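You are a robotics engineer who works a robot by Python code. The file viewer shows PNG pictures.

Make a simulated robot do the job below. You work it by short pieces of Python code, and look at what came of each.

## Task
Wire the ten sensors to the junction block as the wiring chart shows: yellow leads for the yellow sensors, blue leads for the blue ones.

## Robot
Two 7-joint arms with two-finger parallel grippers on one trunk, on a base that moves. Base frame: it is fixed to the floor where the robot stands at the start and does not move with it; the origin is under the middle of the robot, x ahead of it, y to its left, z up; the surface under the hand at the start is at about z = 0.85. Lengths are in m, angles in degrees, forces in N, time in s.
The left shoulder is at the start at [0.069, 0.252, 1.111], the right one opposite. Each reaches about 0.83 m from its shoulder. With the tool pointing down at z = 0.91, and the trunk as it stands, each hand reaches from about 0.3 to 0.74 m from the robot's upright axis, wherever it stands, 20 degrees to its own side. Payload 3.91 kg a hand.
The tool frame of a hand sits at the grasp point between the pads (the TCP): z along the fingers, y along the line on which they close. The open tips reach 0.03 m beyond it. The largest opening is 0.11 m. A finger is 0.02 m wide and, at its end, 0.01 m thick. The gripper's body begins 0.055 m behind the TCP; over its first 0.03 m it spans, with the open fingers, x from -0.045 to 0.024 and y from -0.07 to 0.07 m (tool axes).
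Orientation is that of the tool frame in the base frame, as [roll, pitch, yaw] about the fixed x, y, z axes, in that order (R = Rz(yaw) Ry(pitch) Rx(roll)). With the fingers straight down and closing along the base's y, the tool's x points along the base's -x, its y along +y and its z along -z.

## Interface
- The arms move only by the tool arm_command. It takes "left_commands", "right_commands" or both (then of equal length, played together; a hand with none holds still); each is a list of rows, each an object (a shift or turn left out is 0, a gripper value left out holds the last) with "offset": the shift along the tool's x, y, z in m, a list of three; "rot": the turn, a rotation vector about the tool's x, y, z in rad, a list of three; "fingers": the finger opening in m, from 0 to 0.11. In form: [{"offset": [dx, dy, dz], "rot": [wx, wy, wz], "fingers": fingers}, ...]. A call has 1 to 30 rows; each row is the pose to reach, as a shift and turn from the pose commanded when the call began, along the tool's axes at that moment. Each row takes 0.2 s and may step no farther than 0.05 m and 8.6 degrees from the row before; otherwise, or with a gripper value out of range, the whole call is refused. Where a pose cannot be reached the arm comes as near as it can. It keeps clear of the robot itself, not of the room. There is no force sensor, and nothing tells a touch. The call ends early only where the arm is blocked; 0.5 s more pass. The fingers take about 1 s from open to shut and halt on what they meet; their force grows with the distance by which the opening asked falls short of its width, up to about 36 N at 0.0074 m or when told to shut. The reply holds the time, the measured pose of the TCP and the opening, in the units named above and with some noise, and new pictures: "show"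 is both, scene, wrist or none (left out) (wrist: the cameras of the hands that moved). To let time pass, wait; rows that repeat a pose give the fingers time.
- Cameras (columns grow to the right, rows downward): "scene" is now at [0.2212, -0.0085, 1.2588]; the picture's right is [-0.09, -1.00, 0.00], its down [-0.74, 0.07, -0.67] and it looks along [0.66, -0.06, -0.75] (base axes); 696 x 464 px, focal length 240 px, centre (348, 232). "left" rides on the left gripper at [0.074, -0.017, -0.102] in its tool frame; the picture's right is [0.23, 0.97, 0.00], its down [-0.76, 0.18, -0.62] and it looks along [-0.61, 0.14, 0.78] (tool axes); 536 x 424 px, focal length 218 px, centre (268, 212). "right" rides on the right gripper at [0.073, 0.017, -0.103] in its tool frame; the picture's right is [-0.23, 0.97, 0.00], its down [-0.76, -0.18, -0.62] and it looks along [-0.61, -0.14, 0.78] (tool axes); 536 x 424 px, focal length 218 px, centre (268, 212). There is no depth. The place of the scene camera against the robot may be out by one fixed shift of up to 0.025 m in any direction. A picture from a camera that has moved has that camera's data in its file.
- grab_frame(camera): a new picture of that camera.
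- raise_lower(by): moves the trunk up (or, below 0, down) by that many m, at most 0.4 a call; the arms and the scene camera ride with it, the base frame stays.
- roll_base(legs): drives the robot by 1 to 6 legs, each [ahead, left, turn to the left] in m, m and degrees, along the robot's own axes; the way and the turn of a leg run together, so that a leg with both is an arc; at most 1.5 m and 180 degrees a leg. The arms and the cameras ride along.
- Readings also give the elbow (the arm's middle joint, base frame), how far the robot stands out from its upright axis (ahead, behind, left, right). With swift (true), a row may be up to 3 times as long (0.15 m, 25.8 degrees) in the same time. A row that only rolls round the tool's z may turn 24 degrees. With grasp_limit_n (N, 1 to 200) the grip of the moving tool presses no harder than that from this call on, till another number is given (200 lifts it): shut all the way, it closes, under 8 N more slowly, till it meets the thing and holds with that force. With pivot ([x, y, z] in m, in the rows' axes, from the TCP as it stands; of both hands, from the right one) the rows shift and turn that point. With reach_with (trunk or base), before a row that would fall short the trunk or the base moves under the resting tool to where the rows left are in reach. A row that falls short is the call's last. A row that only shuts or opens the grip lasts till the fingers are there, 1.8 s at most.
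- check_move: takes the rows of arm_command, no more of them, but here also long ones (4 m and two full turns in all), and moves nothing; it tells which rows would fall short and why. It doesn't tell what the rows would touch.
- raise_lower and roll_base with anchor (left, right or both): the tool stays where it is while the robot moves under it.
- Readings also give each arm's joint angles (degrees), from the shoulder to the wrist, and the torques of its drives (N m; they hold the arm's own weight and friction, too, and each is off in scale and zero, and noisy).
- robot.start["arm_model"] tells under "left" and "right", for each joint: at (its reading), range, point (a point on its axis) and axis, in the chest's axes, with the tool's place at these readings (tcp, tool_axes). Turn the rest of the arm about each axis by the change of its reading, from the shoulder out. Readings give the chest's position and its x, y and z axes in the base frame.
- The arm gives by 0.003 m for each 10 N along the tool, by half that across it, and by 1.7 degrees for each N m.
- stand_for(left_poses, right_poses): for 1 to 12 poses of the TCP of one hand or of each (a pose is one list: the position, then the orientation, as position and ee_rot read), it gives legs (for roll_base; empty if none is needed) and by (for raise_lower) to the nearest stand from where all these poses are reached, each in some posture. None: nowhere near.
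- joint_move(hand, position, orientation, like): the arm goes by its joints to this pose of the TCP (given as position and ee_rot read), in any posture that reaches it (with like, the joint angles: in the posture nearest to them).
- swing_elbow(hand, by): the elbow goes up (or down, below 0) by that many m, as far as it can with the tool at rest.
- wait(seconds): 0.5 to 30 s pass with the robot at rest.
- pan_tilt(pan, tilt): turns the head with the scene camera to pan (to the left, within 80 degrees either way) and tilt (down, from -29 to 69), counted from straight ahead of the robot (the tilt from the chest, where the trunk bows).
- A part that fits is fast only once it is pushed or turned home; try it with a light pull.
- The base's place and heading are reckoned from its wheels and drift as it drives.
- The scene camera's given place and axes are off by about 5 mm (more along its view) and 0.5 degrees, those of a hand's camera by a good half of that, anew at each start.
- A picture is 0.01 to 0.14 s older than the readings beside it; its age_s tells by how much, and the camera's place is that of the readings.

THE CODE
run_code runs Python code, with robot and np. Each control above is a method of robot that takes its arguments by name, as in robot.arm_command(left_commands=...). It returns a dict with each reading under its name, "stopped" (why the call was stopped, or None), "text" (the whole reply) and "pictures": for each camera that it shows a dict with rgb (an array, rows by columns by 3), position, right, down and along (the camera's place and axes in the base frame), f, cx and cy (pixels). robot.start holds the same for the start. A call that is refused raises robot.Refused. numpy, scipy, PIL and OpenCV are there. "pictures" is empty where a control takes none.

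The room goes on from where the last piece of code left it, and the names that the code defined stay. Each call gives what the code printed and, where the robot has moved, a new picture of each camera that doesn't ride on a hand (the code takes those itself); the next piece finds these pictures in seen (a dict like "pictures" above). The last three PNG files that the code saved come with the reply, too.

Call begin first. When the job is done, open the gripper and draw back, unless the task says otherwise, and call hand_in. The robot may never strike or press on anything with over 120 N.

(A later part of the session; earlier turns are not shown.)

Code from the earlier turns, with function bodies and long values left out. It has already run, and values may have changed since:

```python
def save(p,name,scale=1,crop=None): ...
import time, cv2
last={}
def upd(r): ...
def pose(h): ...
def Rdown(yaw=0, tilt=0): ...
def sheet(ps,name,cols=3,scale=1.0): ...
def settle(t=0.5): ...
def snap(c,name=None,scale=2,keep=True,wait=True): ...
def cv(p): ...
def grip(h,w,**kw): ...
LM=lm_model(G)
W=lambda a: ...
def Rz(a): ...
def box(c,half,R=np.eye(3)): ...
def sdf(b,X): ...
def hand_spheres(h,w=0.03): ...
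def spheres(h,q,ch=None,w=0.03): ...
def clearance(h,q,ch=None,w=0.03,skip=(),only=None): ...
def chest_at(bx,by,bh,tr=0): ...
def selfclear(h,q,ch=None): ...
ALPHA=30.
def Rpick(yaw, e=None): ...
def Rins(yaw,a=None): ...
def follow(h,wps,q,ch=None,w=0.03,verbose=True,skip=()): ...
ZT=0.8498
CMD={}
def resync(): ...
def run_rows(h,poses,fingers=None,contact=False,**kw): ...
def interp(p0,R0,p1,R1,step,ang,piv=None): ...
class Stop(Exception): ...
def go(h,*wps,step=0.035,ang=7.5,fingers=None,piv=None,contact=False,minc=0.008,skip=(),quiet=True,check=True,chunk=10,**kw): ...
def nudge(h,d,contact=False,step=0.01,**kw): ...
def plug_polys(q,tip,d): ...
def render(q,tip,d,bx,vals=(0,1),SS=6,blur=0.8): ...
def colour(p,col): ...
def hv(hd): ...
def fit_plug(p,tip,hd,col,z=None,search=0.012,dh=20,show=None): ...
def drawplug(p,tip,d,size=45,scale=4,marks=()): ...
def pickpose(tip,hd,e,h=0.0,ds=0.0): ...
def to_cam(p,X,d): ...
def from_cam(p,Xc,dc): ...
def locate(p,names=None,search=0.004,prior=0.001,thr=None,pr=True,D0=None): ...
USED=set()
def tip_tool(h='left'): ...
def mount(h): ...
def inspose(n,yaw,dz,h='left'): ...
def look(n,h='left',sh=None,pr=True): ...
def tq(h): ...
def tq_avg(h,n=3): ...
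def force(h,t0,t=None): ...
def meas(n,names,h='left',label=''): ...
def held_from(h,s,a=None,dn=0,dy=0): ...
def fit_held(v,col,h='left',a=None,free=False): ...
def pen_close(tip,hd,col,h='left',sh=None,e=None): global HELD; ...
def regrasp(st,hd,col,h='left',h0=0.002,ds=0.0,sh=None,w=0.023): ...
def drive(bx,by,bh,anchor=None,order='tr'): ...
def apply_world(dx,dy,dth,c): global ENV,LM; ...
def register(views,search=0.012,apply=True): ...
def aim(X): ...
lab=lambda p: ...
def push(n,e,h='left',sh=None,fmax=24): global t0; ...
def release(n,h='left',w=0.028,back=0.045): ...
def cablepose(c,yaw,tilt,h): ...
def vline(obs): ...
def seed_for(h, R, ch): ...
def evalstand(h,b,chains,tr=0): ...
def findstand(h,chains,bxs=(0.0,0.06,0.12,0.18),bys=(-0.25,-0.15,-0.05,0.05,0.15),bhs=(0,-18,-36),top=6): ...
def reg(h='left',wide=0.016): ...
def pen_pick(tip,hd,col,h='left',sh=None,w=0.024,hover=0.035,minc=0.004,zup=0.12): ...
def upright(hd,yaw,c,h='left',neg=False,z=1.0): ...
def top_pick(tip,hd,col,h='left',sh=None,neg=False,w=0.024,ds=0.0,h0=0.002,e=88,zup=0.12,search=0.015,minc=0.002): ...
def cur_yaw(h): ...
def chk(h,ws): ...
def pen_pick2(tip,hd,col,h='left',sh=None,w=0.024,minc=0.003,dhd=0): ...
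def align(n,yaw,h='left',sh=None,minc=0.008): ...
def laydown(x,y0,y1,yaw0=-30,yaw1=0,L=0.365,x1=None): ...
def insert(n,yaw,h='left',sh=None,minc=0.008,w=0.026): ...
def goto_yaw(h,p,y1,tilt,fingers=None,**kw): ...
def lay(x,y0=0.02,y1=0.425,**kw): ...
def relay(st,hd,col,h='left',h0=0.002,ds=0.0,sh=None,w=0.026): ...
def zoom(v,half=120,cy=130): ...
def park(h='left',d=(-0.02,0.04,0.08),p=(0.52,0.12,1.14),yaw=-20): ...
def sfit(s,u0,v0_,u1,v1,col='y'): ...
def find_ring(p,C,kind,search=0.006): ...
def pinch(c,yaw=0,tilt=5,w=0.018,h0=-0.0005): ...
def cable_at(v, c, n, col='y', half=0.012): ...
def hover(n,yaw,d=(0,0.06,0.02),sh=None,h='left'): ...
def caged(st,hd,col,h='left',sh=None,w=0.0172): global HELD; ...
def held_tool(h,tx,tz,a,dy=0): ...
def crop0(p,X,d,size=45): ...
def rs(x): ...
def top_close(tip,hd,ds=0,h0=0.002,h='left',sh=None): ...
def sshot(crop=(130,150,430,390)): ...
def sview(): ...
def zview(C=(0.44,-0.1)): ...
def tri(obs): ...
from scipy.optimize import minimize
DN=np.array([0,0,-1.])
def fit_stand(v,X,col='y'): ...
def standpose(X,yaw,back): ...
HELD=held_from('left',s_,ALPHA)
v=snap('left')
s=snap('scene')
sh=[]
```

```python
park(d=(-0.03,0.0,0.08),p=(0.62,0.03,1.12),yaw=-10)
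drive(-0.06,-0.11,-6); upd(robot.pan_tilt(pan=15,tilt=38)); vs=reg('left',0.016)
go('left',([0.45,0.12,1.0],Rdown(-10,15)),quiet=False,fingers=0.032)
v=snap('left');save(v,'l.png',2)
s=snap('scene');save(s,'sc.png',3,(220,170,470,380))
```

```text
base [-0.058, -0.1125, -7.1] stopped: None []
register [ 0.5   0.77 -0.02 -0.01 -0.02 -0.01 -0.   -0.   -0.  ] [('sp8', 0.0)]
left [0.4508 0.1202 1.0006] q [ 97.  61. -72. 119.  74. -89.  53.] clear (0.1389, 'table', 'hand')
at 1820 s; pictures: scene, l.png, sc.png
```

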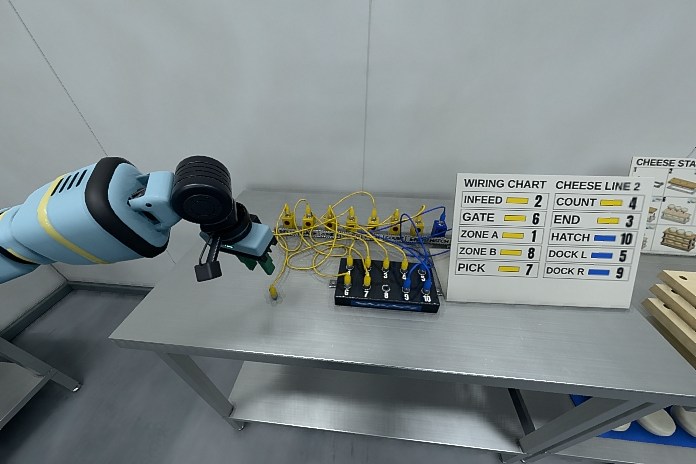

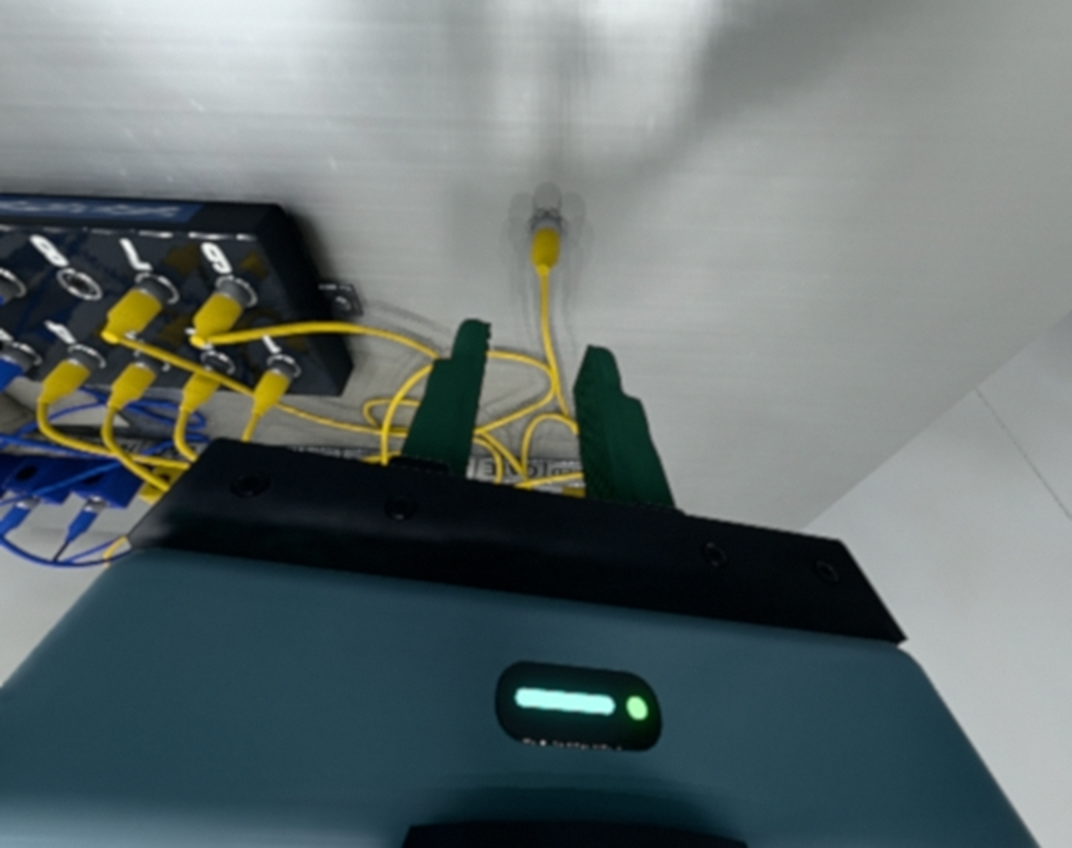

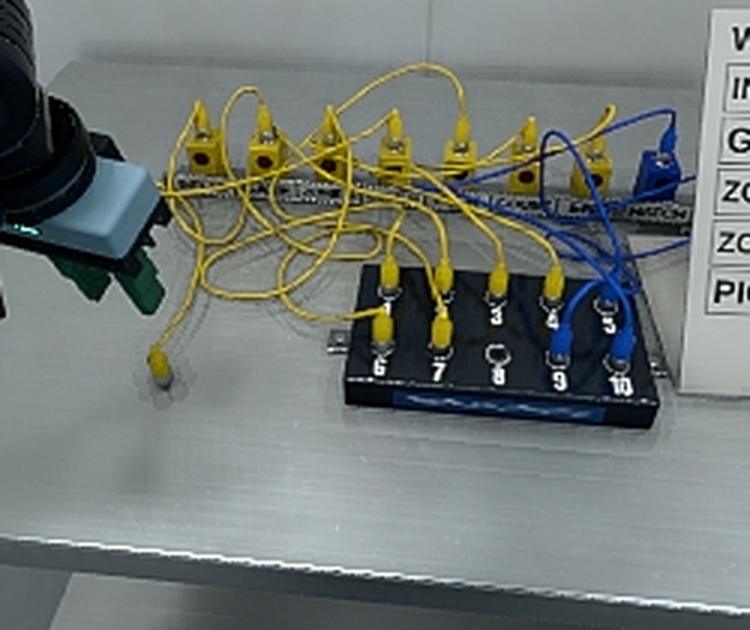

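```python
T=tri([(v,543/2,268/2),(s,220+156/3,170+349/3)]);print(T)
v1=v
go('left',([T[0]-0.005,T[1]+0.035,0.965],Rdown(-80,30)),quiet=False)
v2=snap('left')
def fit_lean(vs,X,col='y'):
    dat=[]
    for v in vs:
        q=cv(v);uv=np.vstack([u for u,l in plug_polys(q,X,DN)]);bx=(int(uv[:,0].min()-12),int(uv[:,1].min()-12),int(uv[:,0].max()+12),int(uv[:,1].max()+12))
        C=colour(v,col)[bx[1]:bx[3],bx[0]:bx[2]];rgb=np.asarray(v['rgb']).astype(np.float32)[bx[1]:bx[3],bx[0]:bx[2]]
        green=(rgb[...,1]>1.35*rgb[...,0]+3)&(rgb[...,1]>1.03*rgb[...,2]);wm=~(cv2.dilate(green.astype(np.uint8),np.ones((3,3)))>0);dat.append((q,bx,C,wm))
    def P(x):
        d=np.array([x[2]/57.3,x[3]/57.3,-1]);d/=np.linalg.norm(d);m=X+[x[0]/1e3,x[1]/1e3,0];t=m+d*0.033+[0,0,0.033];t[2]=ZT+0.0045*np.hypot(d[0],d[1]);return t,d
    f=lambda x:sum(((render(q,*P(x),bx)-C)**2)[wm].sum() for q,bx,C,wm in dat)
    s=minimize(f,np.zeros(4),method='Nelder-Mead',options=dict(initial_simplex=np.vstack([np.zeros(4),np.diag([2,2,6,6.])]),xatol=0.05,fatol=1e-3,maxfev=500))
    return P(s.x),s.x
(X,d),x=fit_lean([v1,v2],np.array([T[0]+0.003,T[1],ZT]));print(X,d,x)
sheet([drawplug(v1,X,d),drawplug(v2,X,d),drawplug(s,X,d)],'d.png',3)
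```

```text
[0.4733 0.1189 0.8972]
left [0.4692 0.1535 0.966 ] q [ 89.  70. -70. 103. 103. -68. -46.] clear (0.1047, 'table', 'hand')
[0.4734 0.1197 0.8499] [ 0.0213  0.0053 -0.9998] [-3.5332  0.6466  1.218   0.3035]
at 1823 s; pictures: scene, d.png
```

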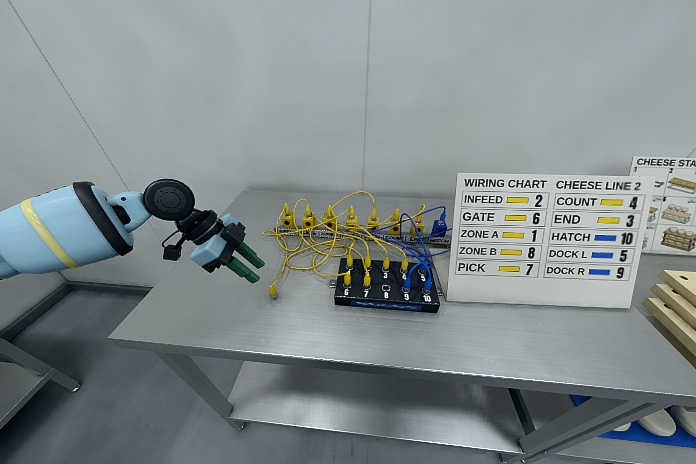

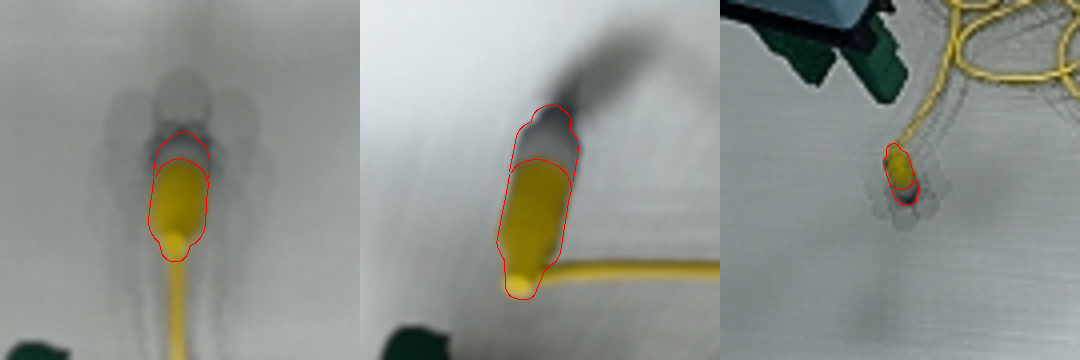

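```python
HELD=held_from('left',0.0275,ALPHA);X=np.array([X[0]-0.0005,X[1],ZT]);yw=-8
go('left',standpose(X,-40,0.10),standpose(X,yw,0.08),fingers=0.03,step=0.02);go('left',standpose(X,yw,0.04),step=0.015,quiet=False)
v=snap('left');X1,e=fit_stand(v,X);print(X1,e);sh=[drawplug(v,X1,DN)]
go('left',standpose(X1,yw,0.018),step=0.01,skip=['table'])
v=snap('left');X2,e=fit_stand(v,X1);print(X2,e);sh.append(drawplug(v,X2,DN))
assert np.linalg.norm(X2-X)<0.005
grip('left',0.022)
go('left',standpose(X2,yw,0.0),step=0.006,skip=['table'],quiet=False)
v=snap('left');X3,e=fit_stand(v,X2);Xh,dh_=from_cam(v,*HELD);print(X3,Xh,e)
d=X3-Xh;d[2]=0
assert np.linalg.norm(d)<0.004
nudge('left',d*0.8,contact=True)
grip('left',0.0)
v=snap('left');s_,err=fit_held(v,'y','left',ALPHA);print(s_,err);HELD=held_from('left',s_,ALPHA)
nudge('left',[0,0,0.03]);v=snap('left');sh.append(drawplug(v,*from_cam(v,*HELD)));sheet(sh,'d.png',3)
```

```text
left [0.4379 0.1241 0.9325] q [ 84.  68. -75. 129.  48. -74.  64.] clear (0.0718, 'table', 'hand')
[0.4725 0.1203 0.8498] 0.17208800879766434
[0.4722 0.1192 0.8498] 0.16654793165669615
left width 0.0221
left [0.4552 0.1214 0.8982] q [ 81.  64. -76. 123.  45. -70.  63.] clear (0.0374, 'table', 'hand')
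[0.4718 0.1204 0.8498] [0.4727 0.1202 0.8502] 0.20998174874716874
left width 0.0132
0.028500000000000022 0.112
at 1835 s; pictures: scene, d.png
```

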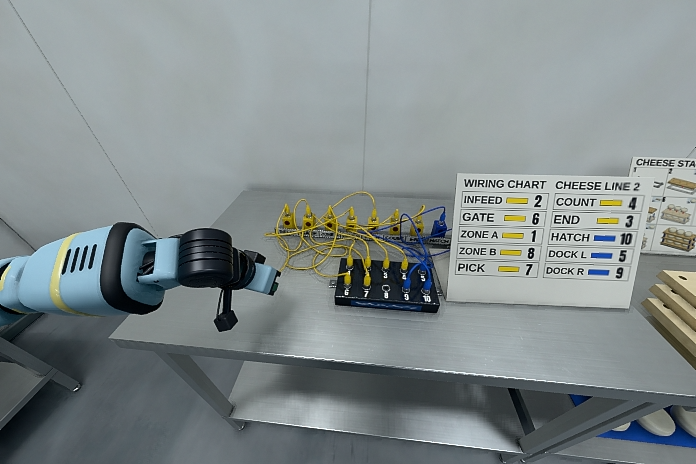

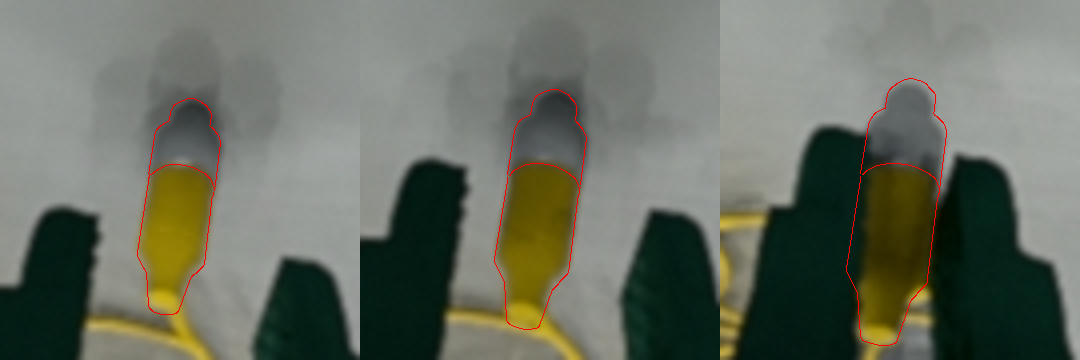

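```python
sh=[]
go('left',([0.48,0.11,1.0],Rdown(-8,30)),([0.50,0.03,1.09],Rdown(-8,30)),step=0.018,quiet=False);sshot((220,160,470,360))
go('left',([0.49,-0.13,1.08],Rdown(-5,30)),step=0.015,quiet=False);sshot((220,160,470,360))
v=snap('left');save(v,'l.png',2);sheet(sh,'d.png',2)
```

```text
left [0.5003 0.0296 1.0902] q [105.  45. -68. 114.  65. -94.  61.] clear (0.1957, 'block', 'hand')
left [ 0.4906 -0.1301  1.0797] q [ 108.   19.  -74.  101.   58. -100.   76.] clear (0.1812, 'block', 'hand')
at 1843 s; pictures: scene, l.png, d.png
```

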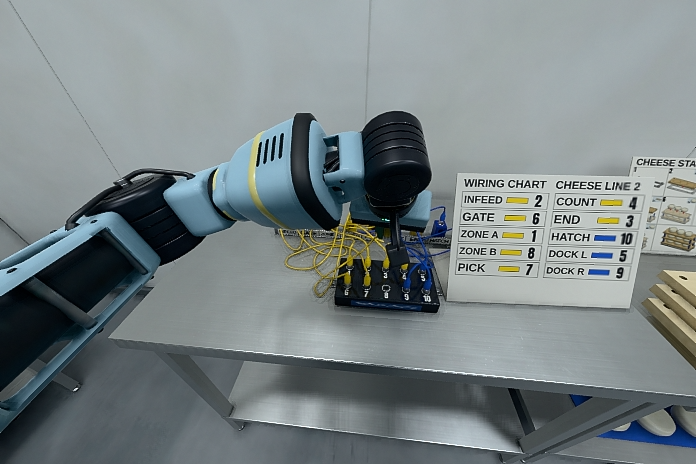

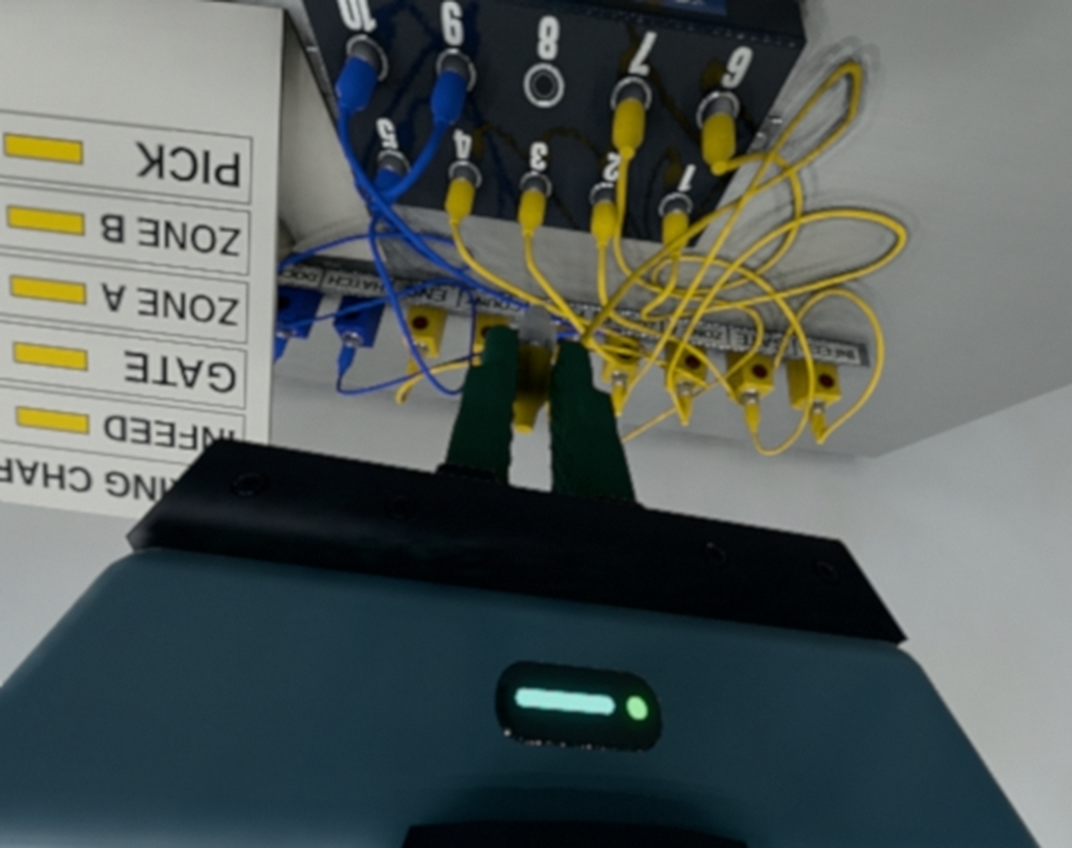

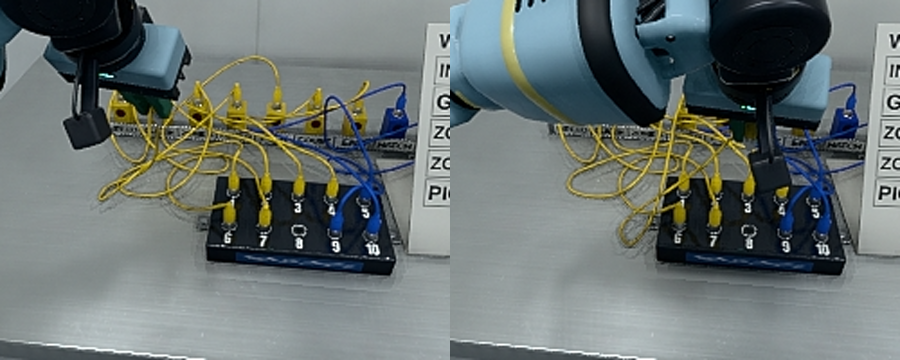

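```python
sh=[];hover('p8',-3,d=(-0.01,0.0,0.03),sh=sh)
v=snap('left');save(v,'l.png',2)
```

```text
left [ 0.4996 -0.1434  0.9858] q [ 99.  17. -80.  97.  49. -92.  80.] clear (0.0861, 'block', 'hand')
at 1845 s; pictures: scene, l.png
```

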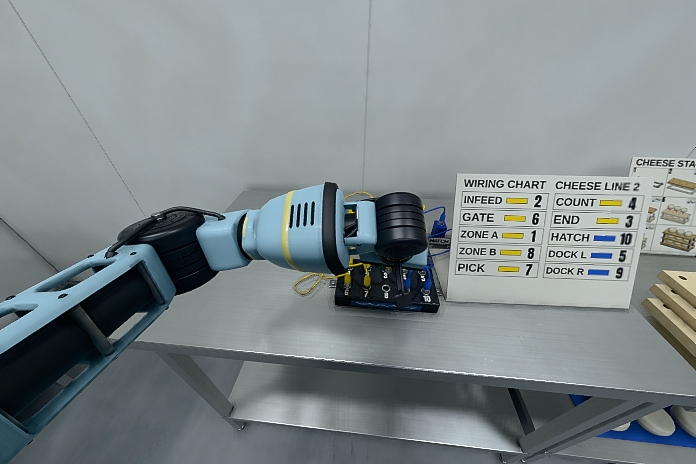

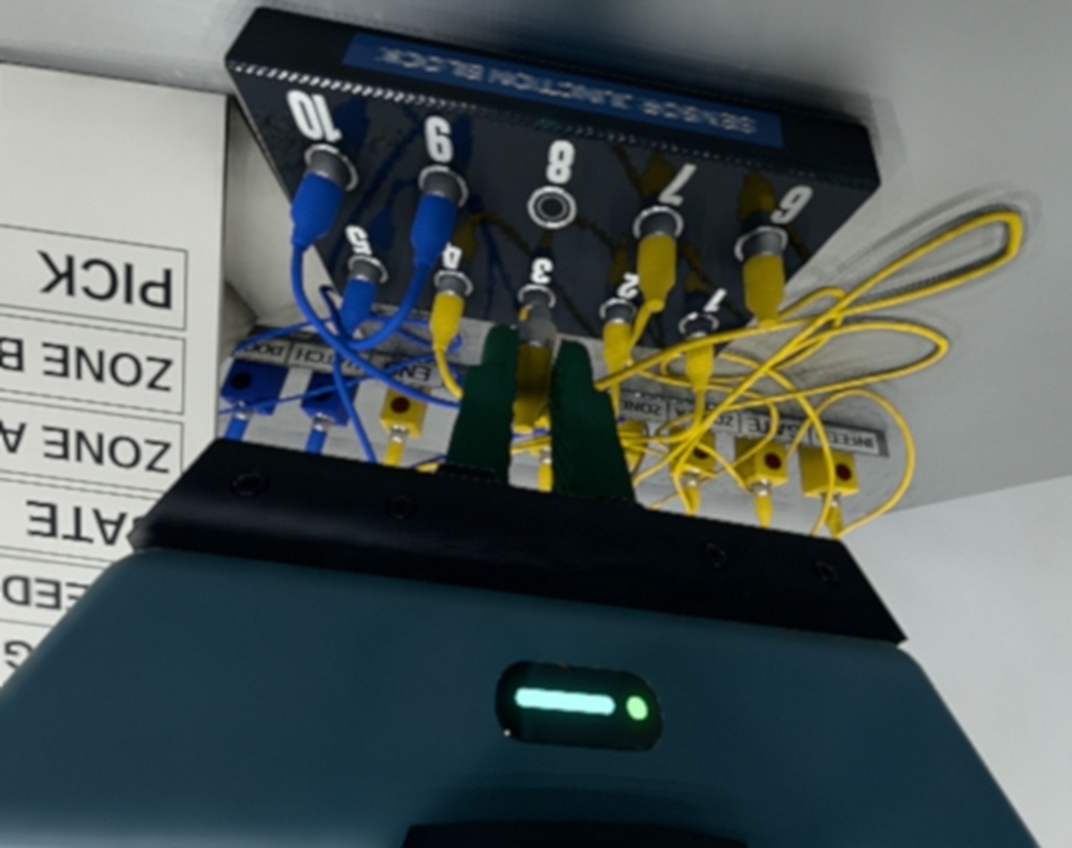

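```python
sh=[]
try: insert('p8',-3,sh=sh,w=0.023)
finally:
    if sh: sheet(sh,'ins.png',3)
```

```text
left [ 0.4993 -0.1441  0.9598] q [ 97.  17. -81.  96.  46. -91.  80.] clear (0.0612, 'block', 'hand')
 look 1 [ 1.5  0.4 23.6] mean [ 1.5  0.4 23.6]
 look 1 [-1.1 -0.1 18.2] mean [-0.6 -0.1 17.1]
 rings ['p8 0.87 0.0'] D [1.1 0.2 1.5]
 look 1 [-1.7 -0.1 13.2] mean [-0.6 -0.  12.4]
['0:-1.0/-1N', '-2:-2.6/1N', '-4:-3.0/4N', '-6:-4.1/5N', '-8:-4.7/7N', '-10:-5.9/10N', '-12:-6.2/11N', '-13:-9.0/9N', '-14:-9.5/10N', '-16:-9.7/11N', '-18:-10.0/15N', '-19:-10.0/17N']
 end tip [ -1.1   0.1 -10. ] F [-2.4  3.4 17.2] rings 0
 pull tip [-0.4 -0.4 -9.9] F [ 1.3 -0.6 -5.1]
 SEATED
left width 0.0233
at 1861 s; pictures: scene, ins.png
```

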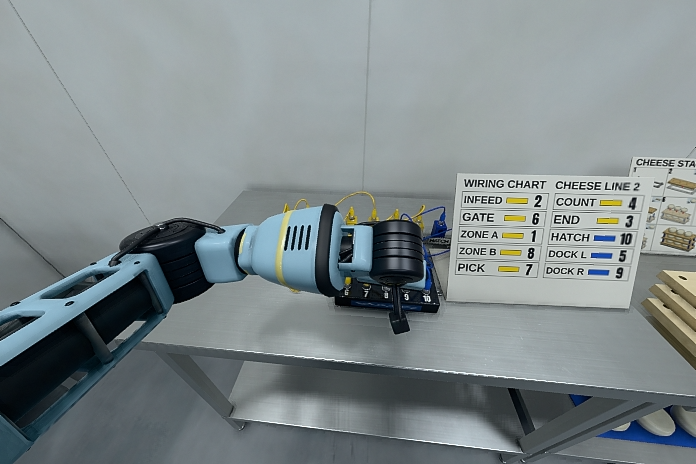

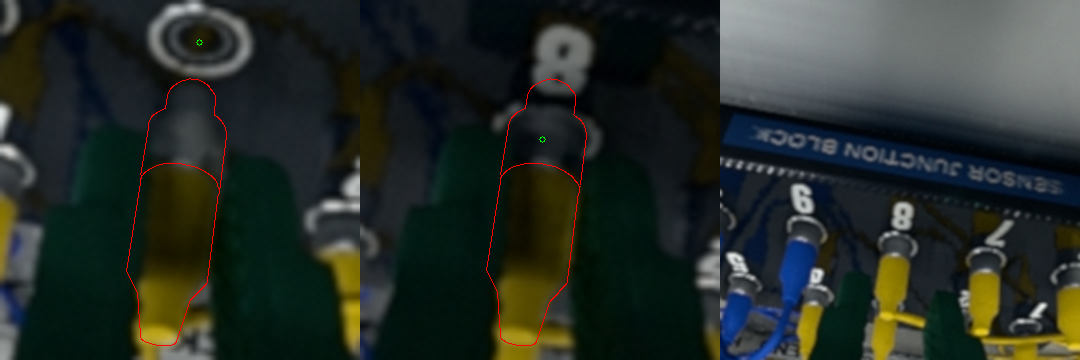

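```python
p,R=CMD['left'];go('left',(p+[-0.025,0,0.04],R),step=0.015)
go('left',([0.47,-0.13,1.03],Rdown(-3,35)),step=0.015,quiet=False,fingers=0.06)
go('left',([0.53,-0.12,1.06],Rdown(-3,45)),step=0.015,quiet=False)
v=snap('left');save(v,'l.png',3,(80,20,460,220))
sh=[drawplug(v,LM['p%d'%k]+[0,0,-0.0095],DN,size=26,scale=5) for k in range(1,11)];sheet(sh,'d.png',5)
```

```text
left [ 0.471  -0.1298  1.0302] q [102.  20. -79. 108.  48. -99.  85.] clear (0.1331, 'block', 'hand')
left [ 0.5307 -0.1209  1.0598] q [106.  22. -80. 103.  41. -92.  80.] clear (0.1416, 'chart', 'hand')
at 1866 s; pictures: scene, l.png, d.png
```

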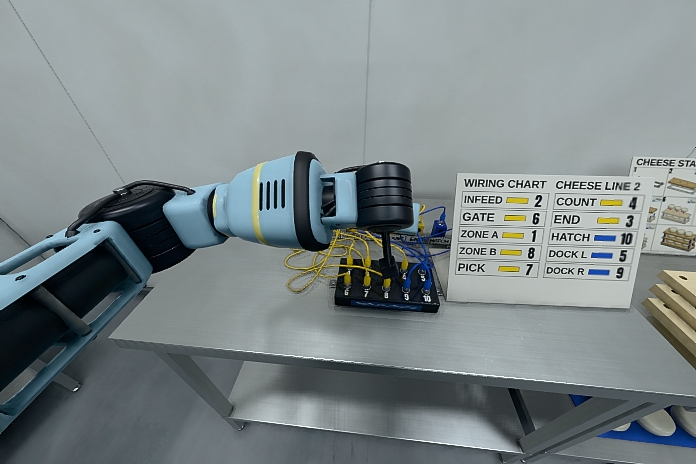

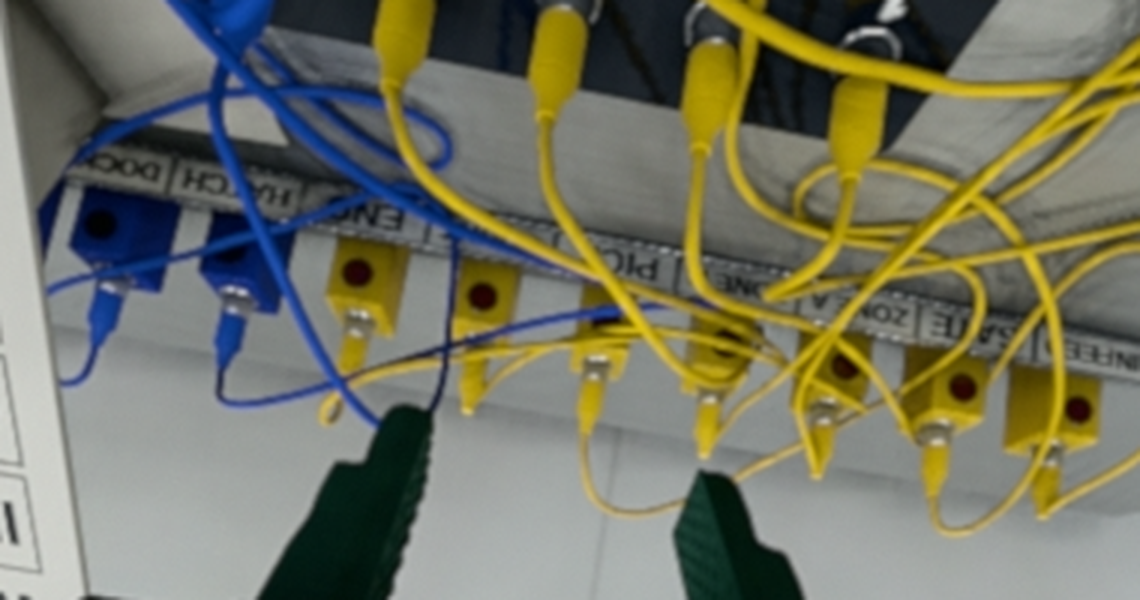

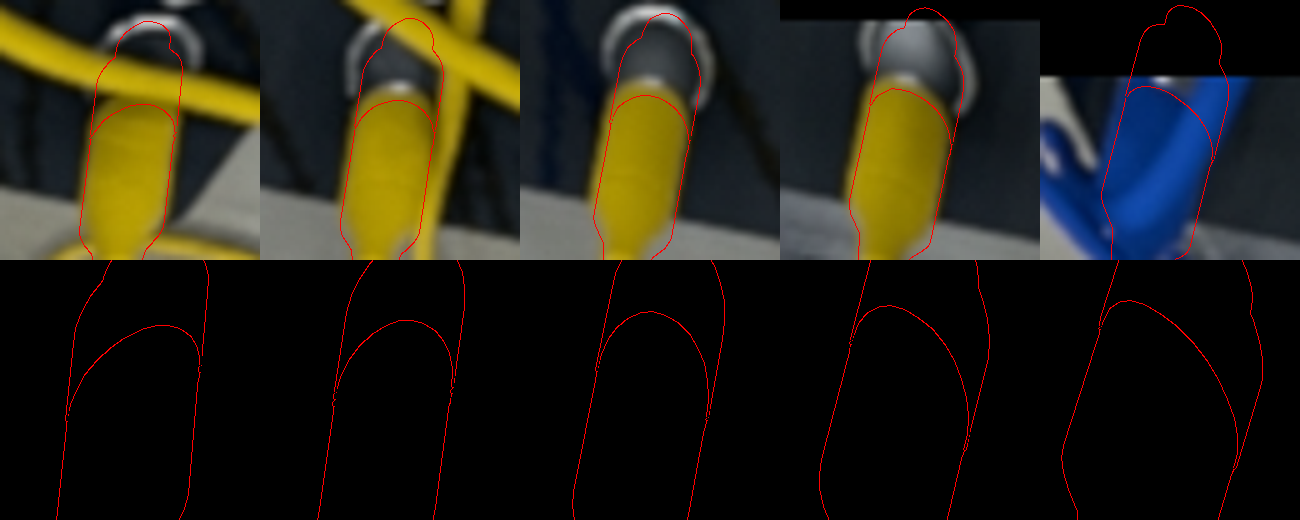

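```python
go('left',([0.46,-0.13,1.04],Rdown(-3,35)),([0.455,-0.135,1.0],Rdown(-3,35)),step=0.015,quiet=False)
v=snap('left');save(v,'l.png',3,(110,50,440,230))
sh=[drawplug(v,LM['p%d'%k]+[0,0,-0.0095],DN,size=26,scale=5) for k in range(1,11)];sheet(sh,'d.png',5)
```

```text
left [ 0.4539 -0.1352  1.0022] q [100.  19. -81. 110.  45. -99.  88.] clear (0.1048, 'block', 'hand')
at 1868 s; pictures: scene, l.png, d.png
```

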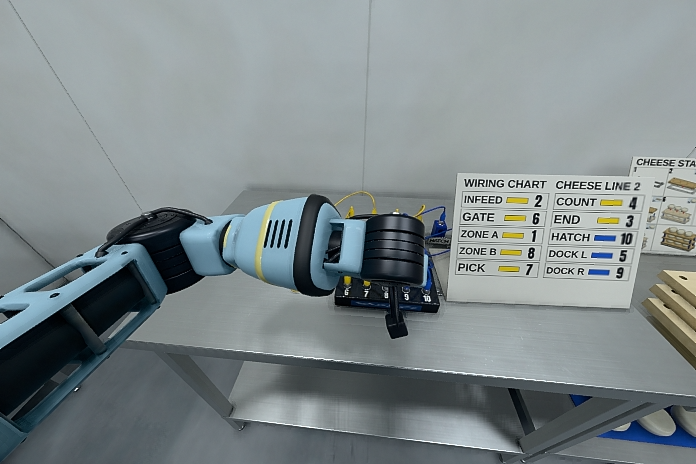

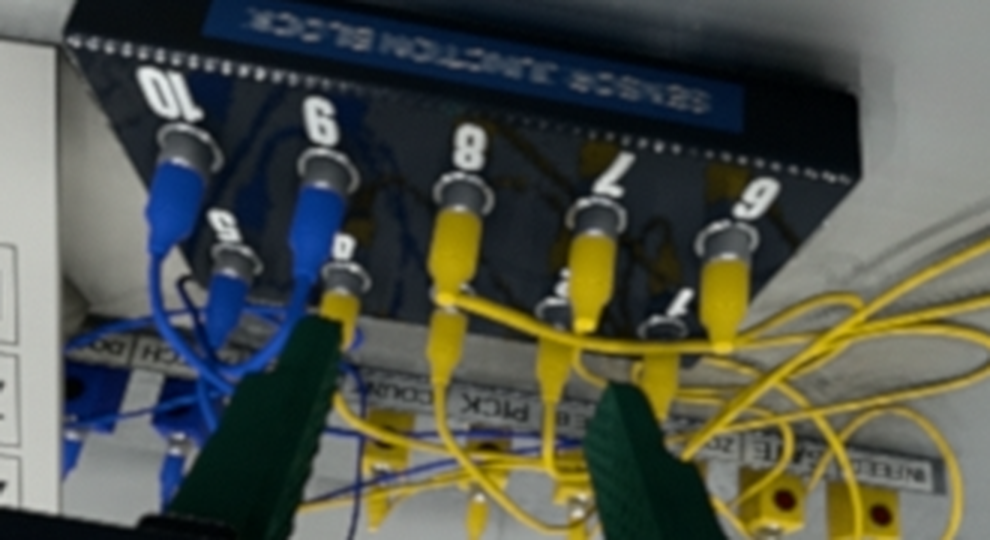

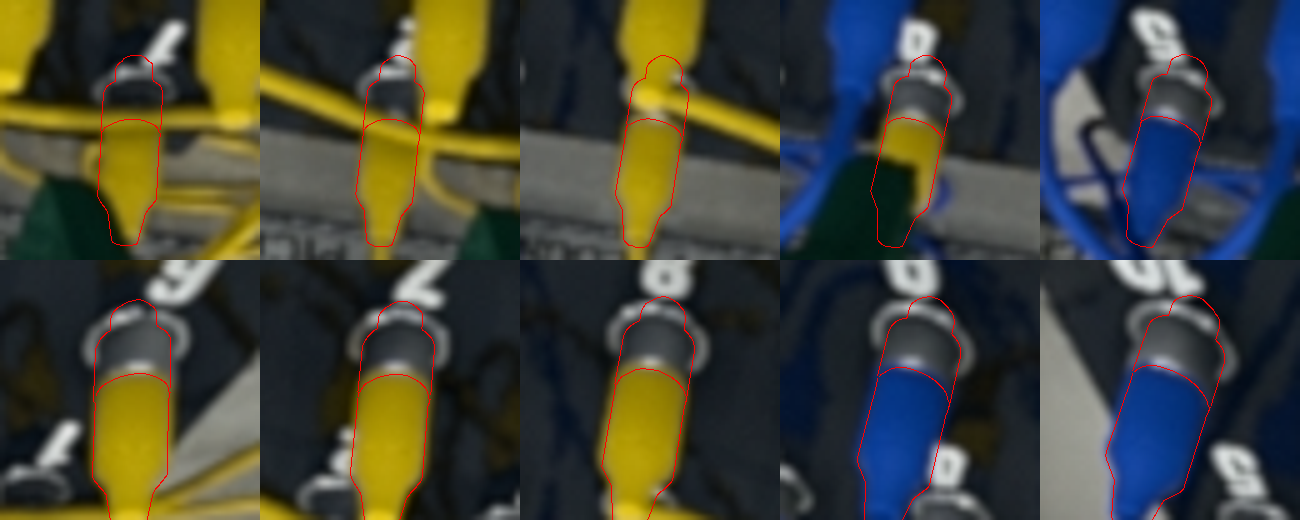

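```python
go('left',([0.45,-0.10,1.10],Rdown(-10,30)),([0.52,0.02,1.16],Rdown(-10,30)),step=0.02)
drive(0.11,-0.10,-8); upd(robot.pan_tilt(pan=5,tilt=40))
go('left',([0.72,0.03,1.12],Rdown(-8,38)),step=0.02,quiet=False,fingers=0.09)
va=snap('left')
go('left',([0.70,-0.10,1.16],Rdown(-50,35)),([0.74,-0.21,1.14],Rdown(-85,38)),step=0.02,quiet=False,minc=0.03)
vb=snap('left');save(vb,'l.png',2)
sh=[drawplug(va if k<=5 else vb,LM['s%d'%k]+[0,0,-0.0095],DN,size=26,scale=5) for k in range(1,11)];sheet(sh,'d.png',5)
```

```text
base [0.1102, -0.0992, -6.9] stopped: None []
left [0.7203 0.0304 1.1213] q [105.  41. -66. 106.  57. -91.  56.] clear (0.1967, 'sensors', 'hand')
left [ 0.7407 -0.2099  1.1415] q [110.   5. -60.  53.  90. -80. -33.] clear (0.0531, 'chart', 'hand')
at 1881 s; pictures: scene, l.png, d.png
```

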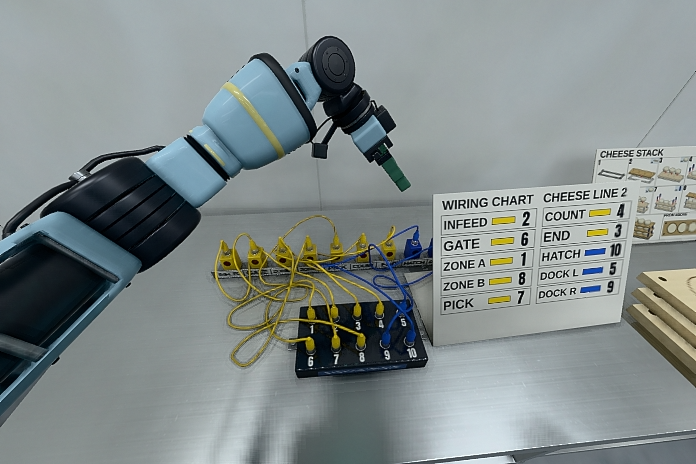

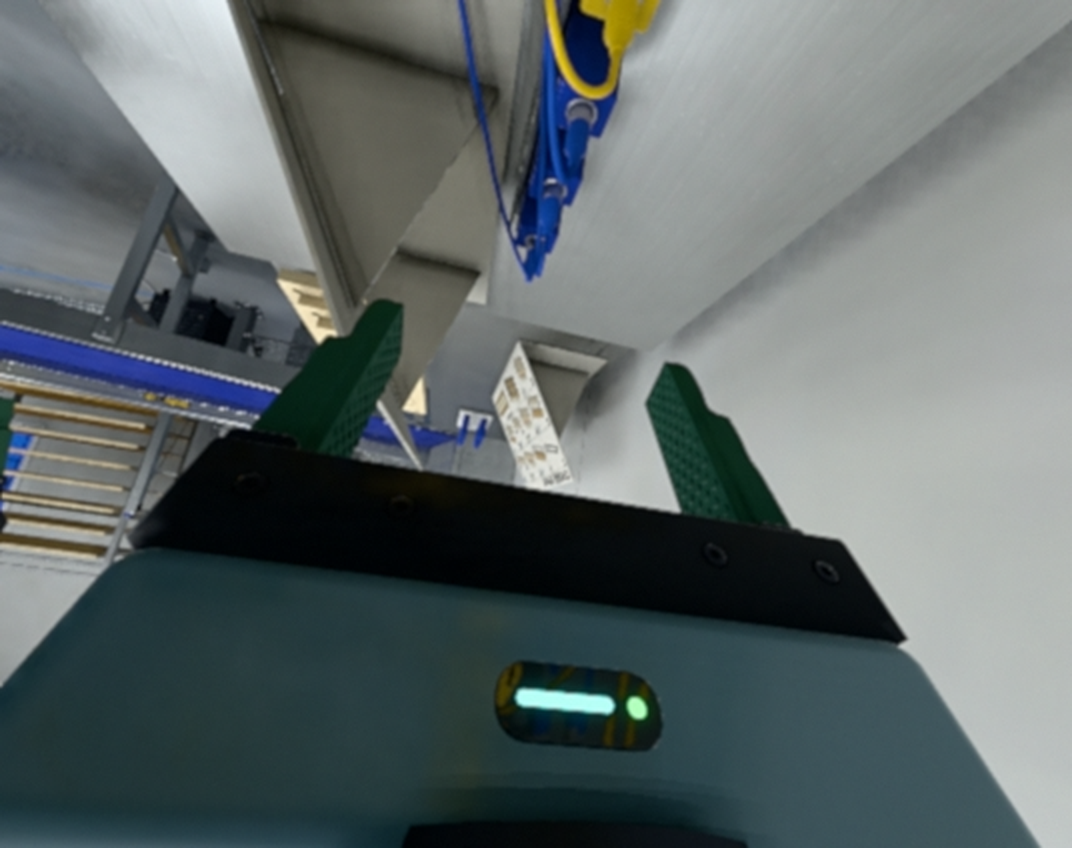

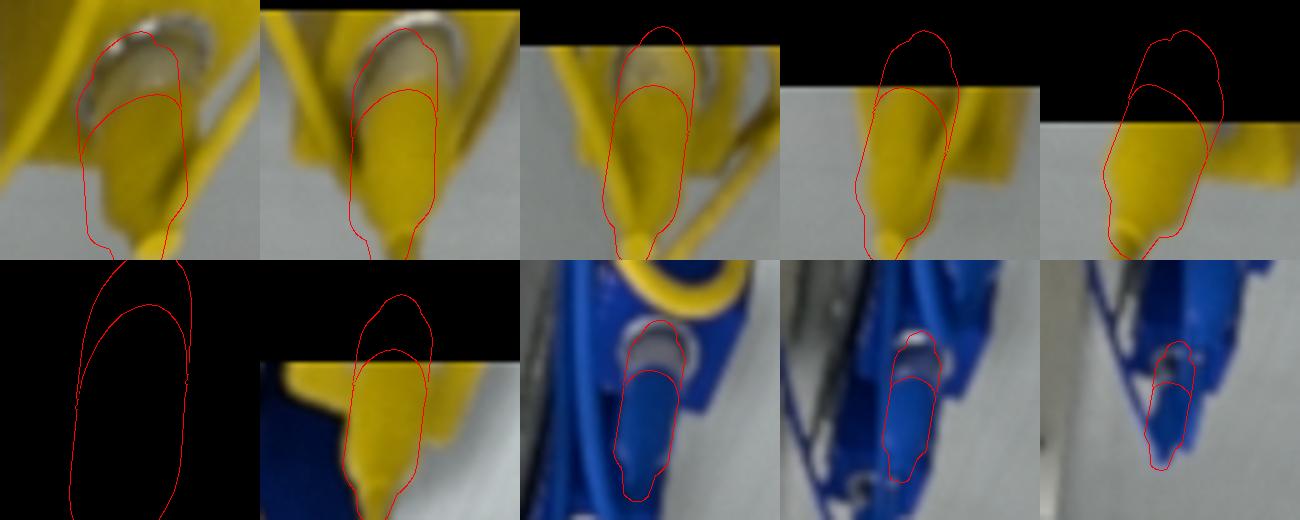

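```python
go('left',([0.70,-0.10,1.16],Rdown(-50,35)),([0.67,-0.11,1.11],Rdown(-12,30)),step=0.02,quiet=False,minc=0.03)
vb=snap('left');save(vb,'l.png',3,(100,20,440,170))
go('left',([0.67,0.07,1.11],Rdown(-8,30)),step=0.02)
va=snap('left');save(va,'l2.png',3,(100,20,440,170))
sh=[drawplug(va if k<=4 else vb,LM['s%d'%k]+[0,0,-0.0095],DN,size=26,scale=5) for k in range(1,9)];sheet(sh,'d.png',4)
```

```text
left [ 0.67   -0.111   1.1094] q [109.  21. -71.  99.  62. -97.  66.] clear (0.1005, 'chart', 'hand')
at 1887 s; pictures: scene, l.png, l2.png, d.png
```

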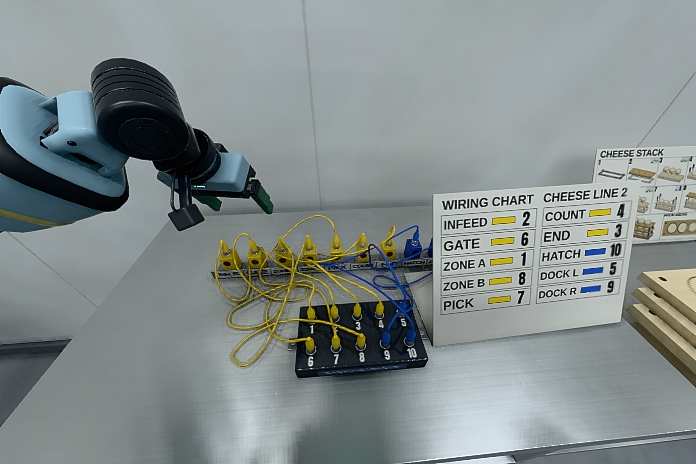

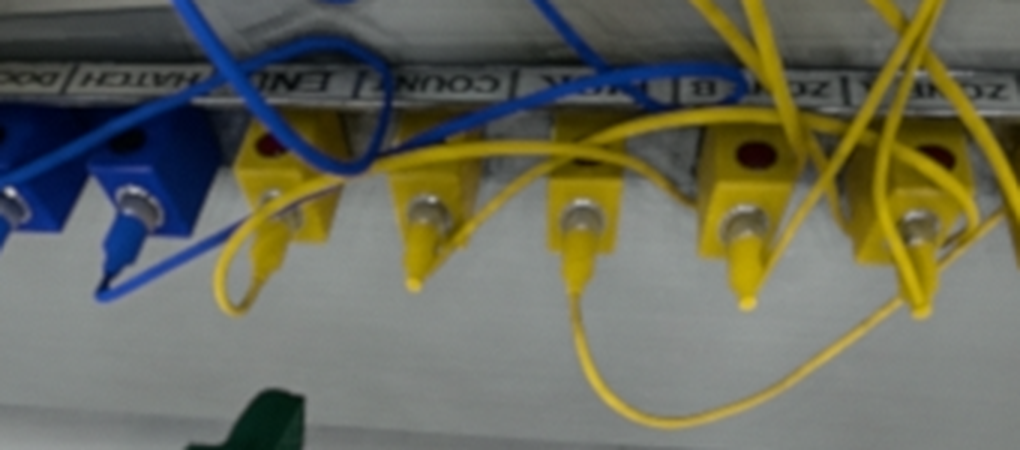

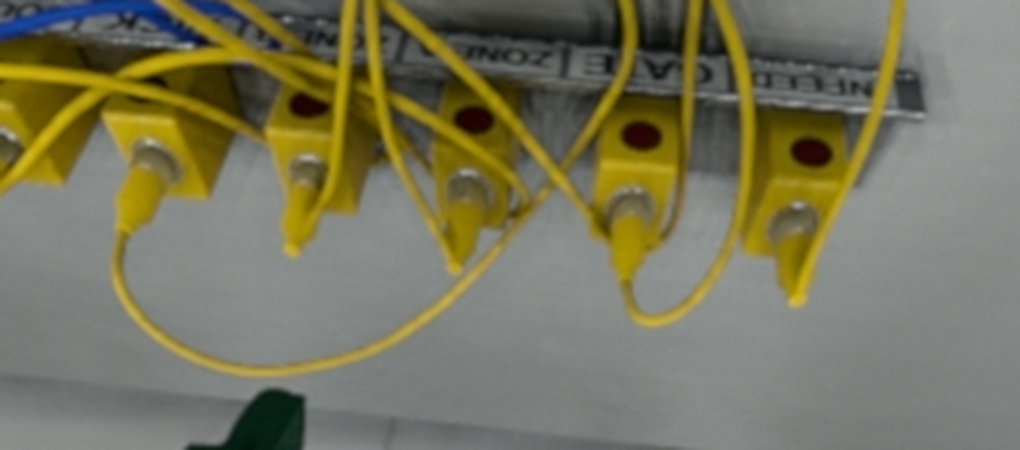

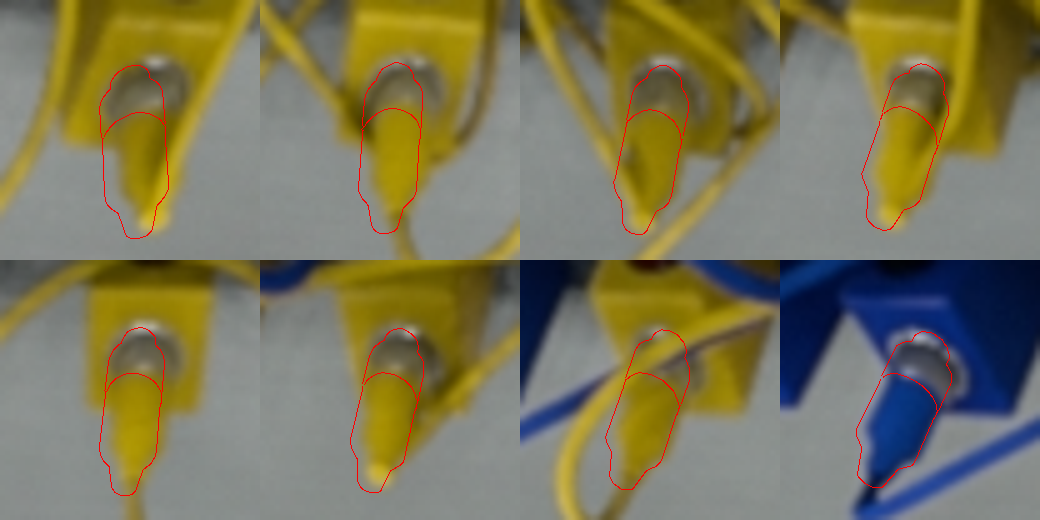

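```python
go('left',([0.60,0.16,1.17],Rdown(-10,20)),([0.52,0.30,1.17],Rdown(-10,10)),step=0.02,fingers=0.11,quiet=False)
drive(0.0,-0.10,-7); upd(robot.pan_tilt(pan=0,tilt=40)); settle(2.0)
s=snap('scene');save(s,'sc.png',3,(200,140,640,380));print(last['left_grip_width'],last['right_grip_width'],pose('left')[0],sorted(USED),len(USED))
```

```text
left [0.5193 0.2985 1.1703] q [ 108.   86.  -53.  119.  101. -111.   32.] clear (0.281, 'table', 'upper')
base [0.0015, -0.0978, -6.8] stopped: None []
0.1102 0.11 [0.4096 0.2976 1.1693] ['p1', 'p10', 'p2', 'p3', 'p4', 'p5', 'p6', 'p7', 'p8', 'p9', 's1', 's10', 's2', 's3', 's4', 's5', 's6', 's7', 's8', 's9'] 20
at 1897 s; pictures: scene, sc.png
```

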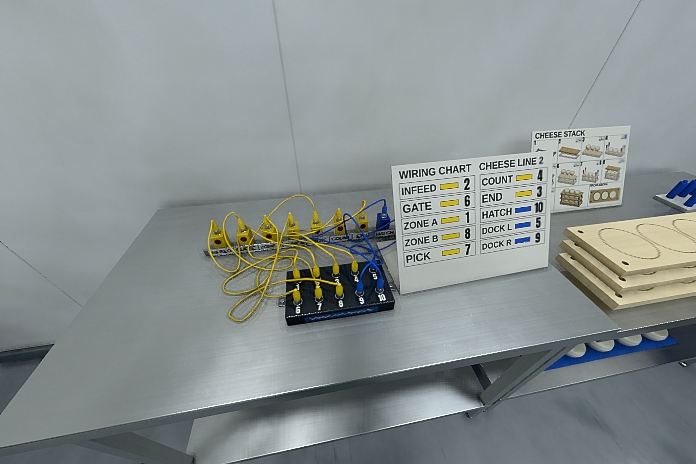

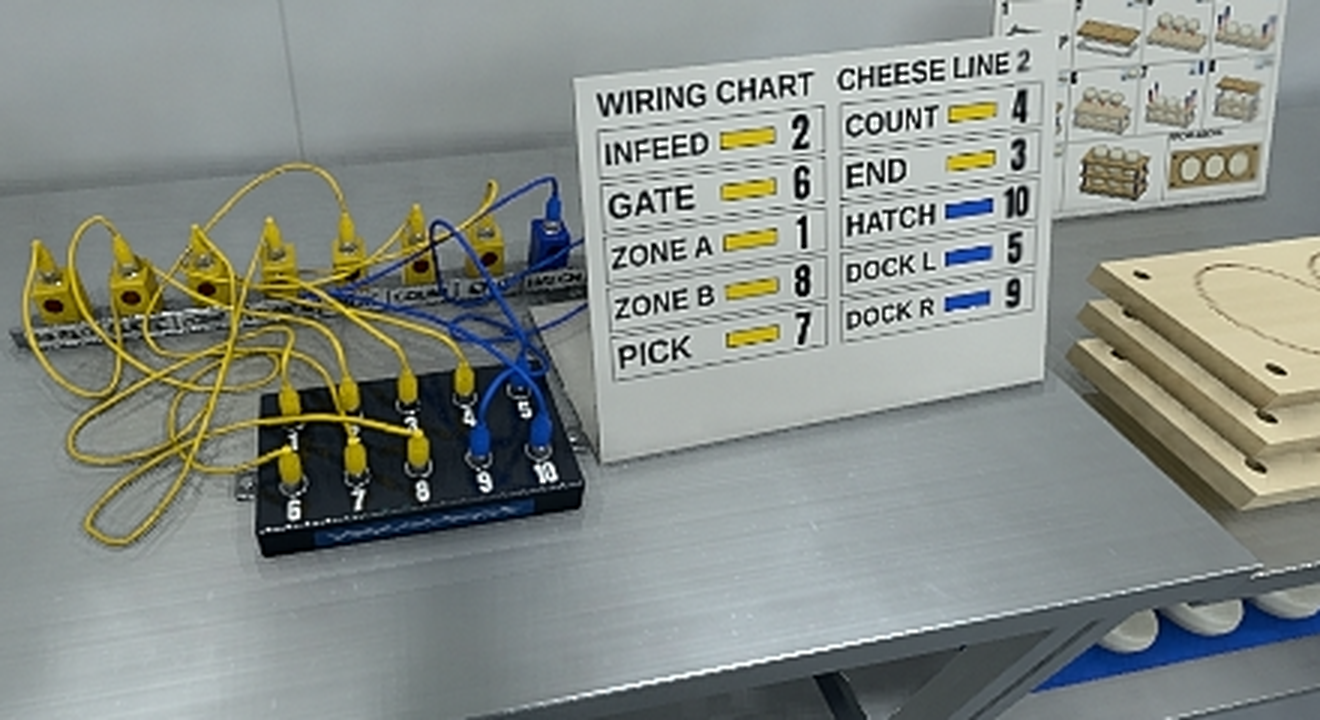

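Request:
hand_in()

```text
Handed in.
```

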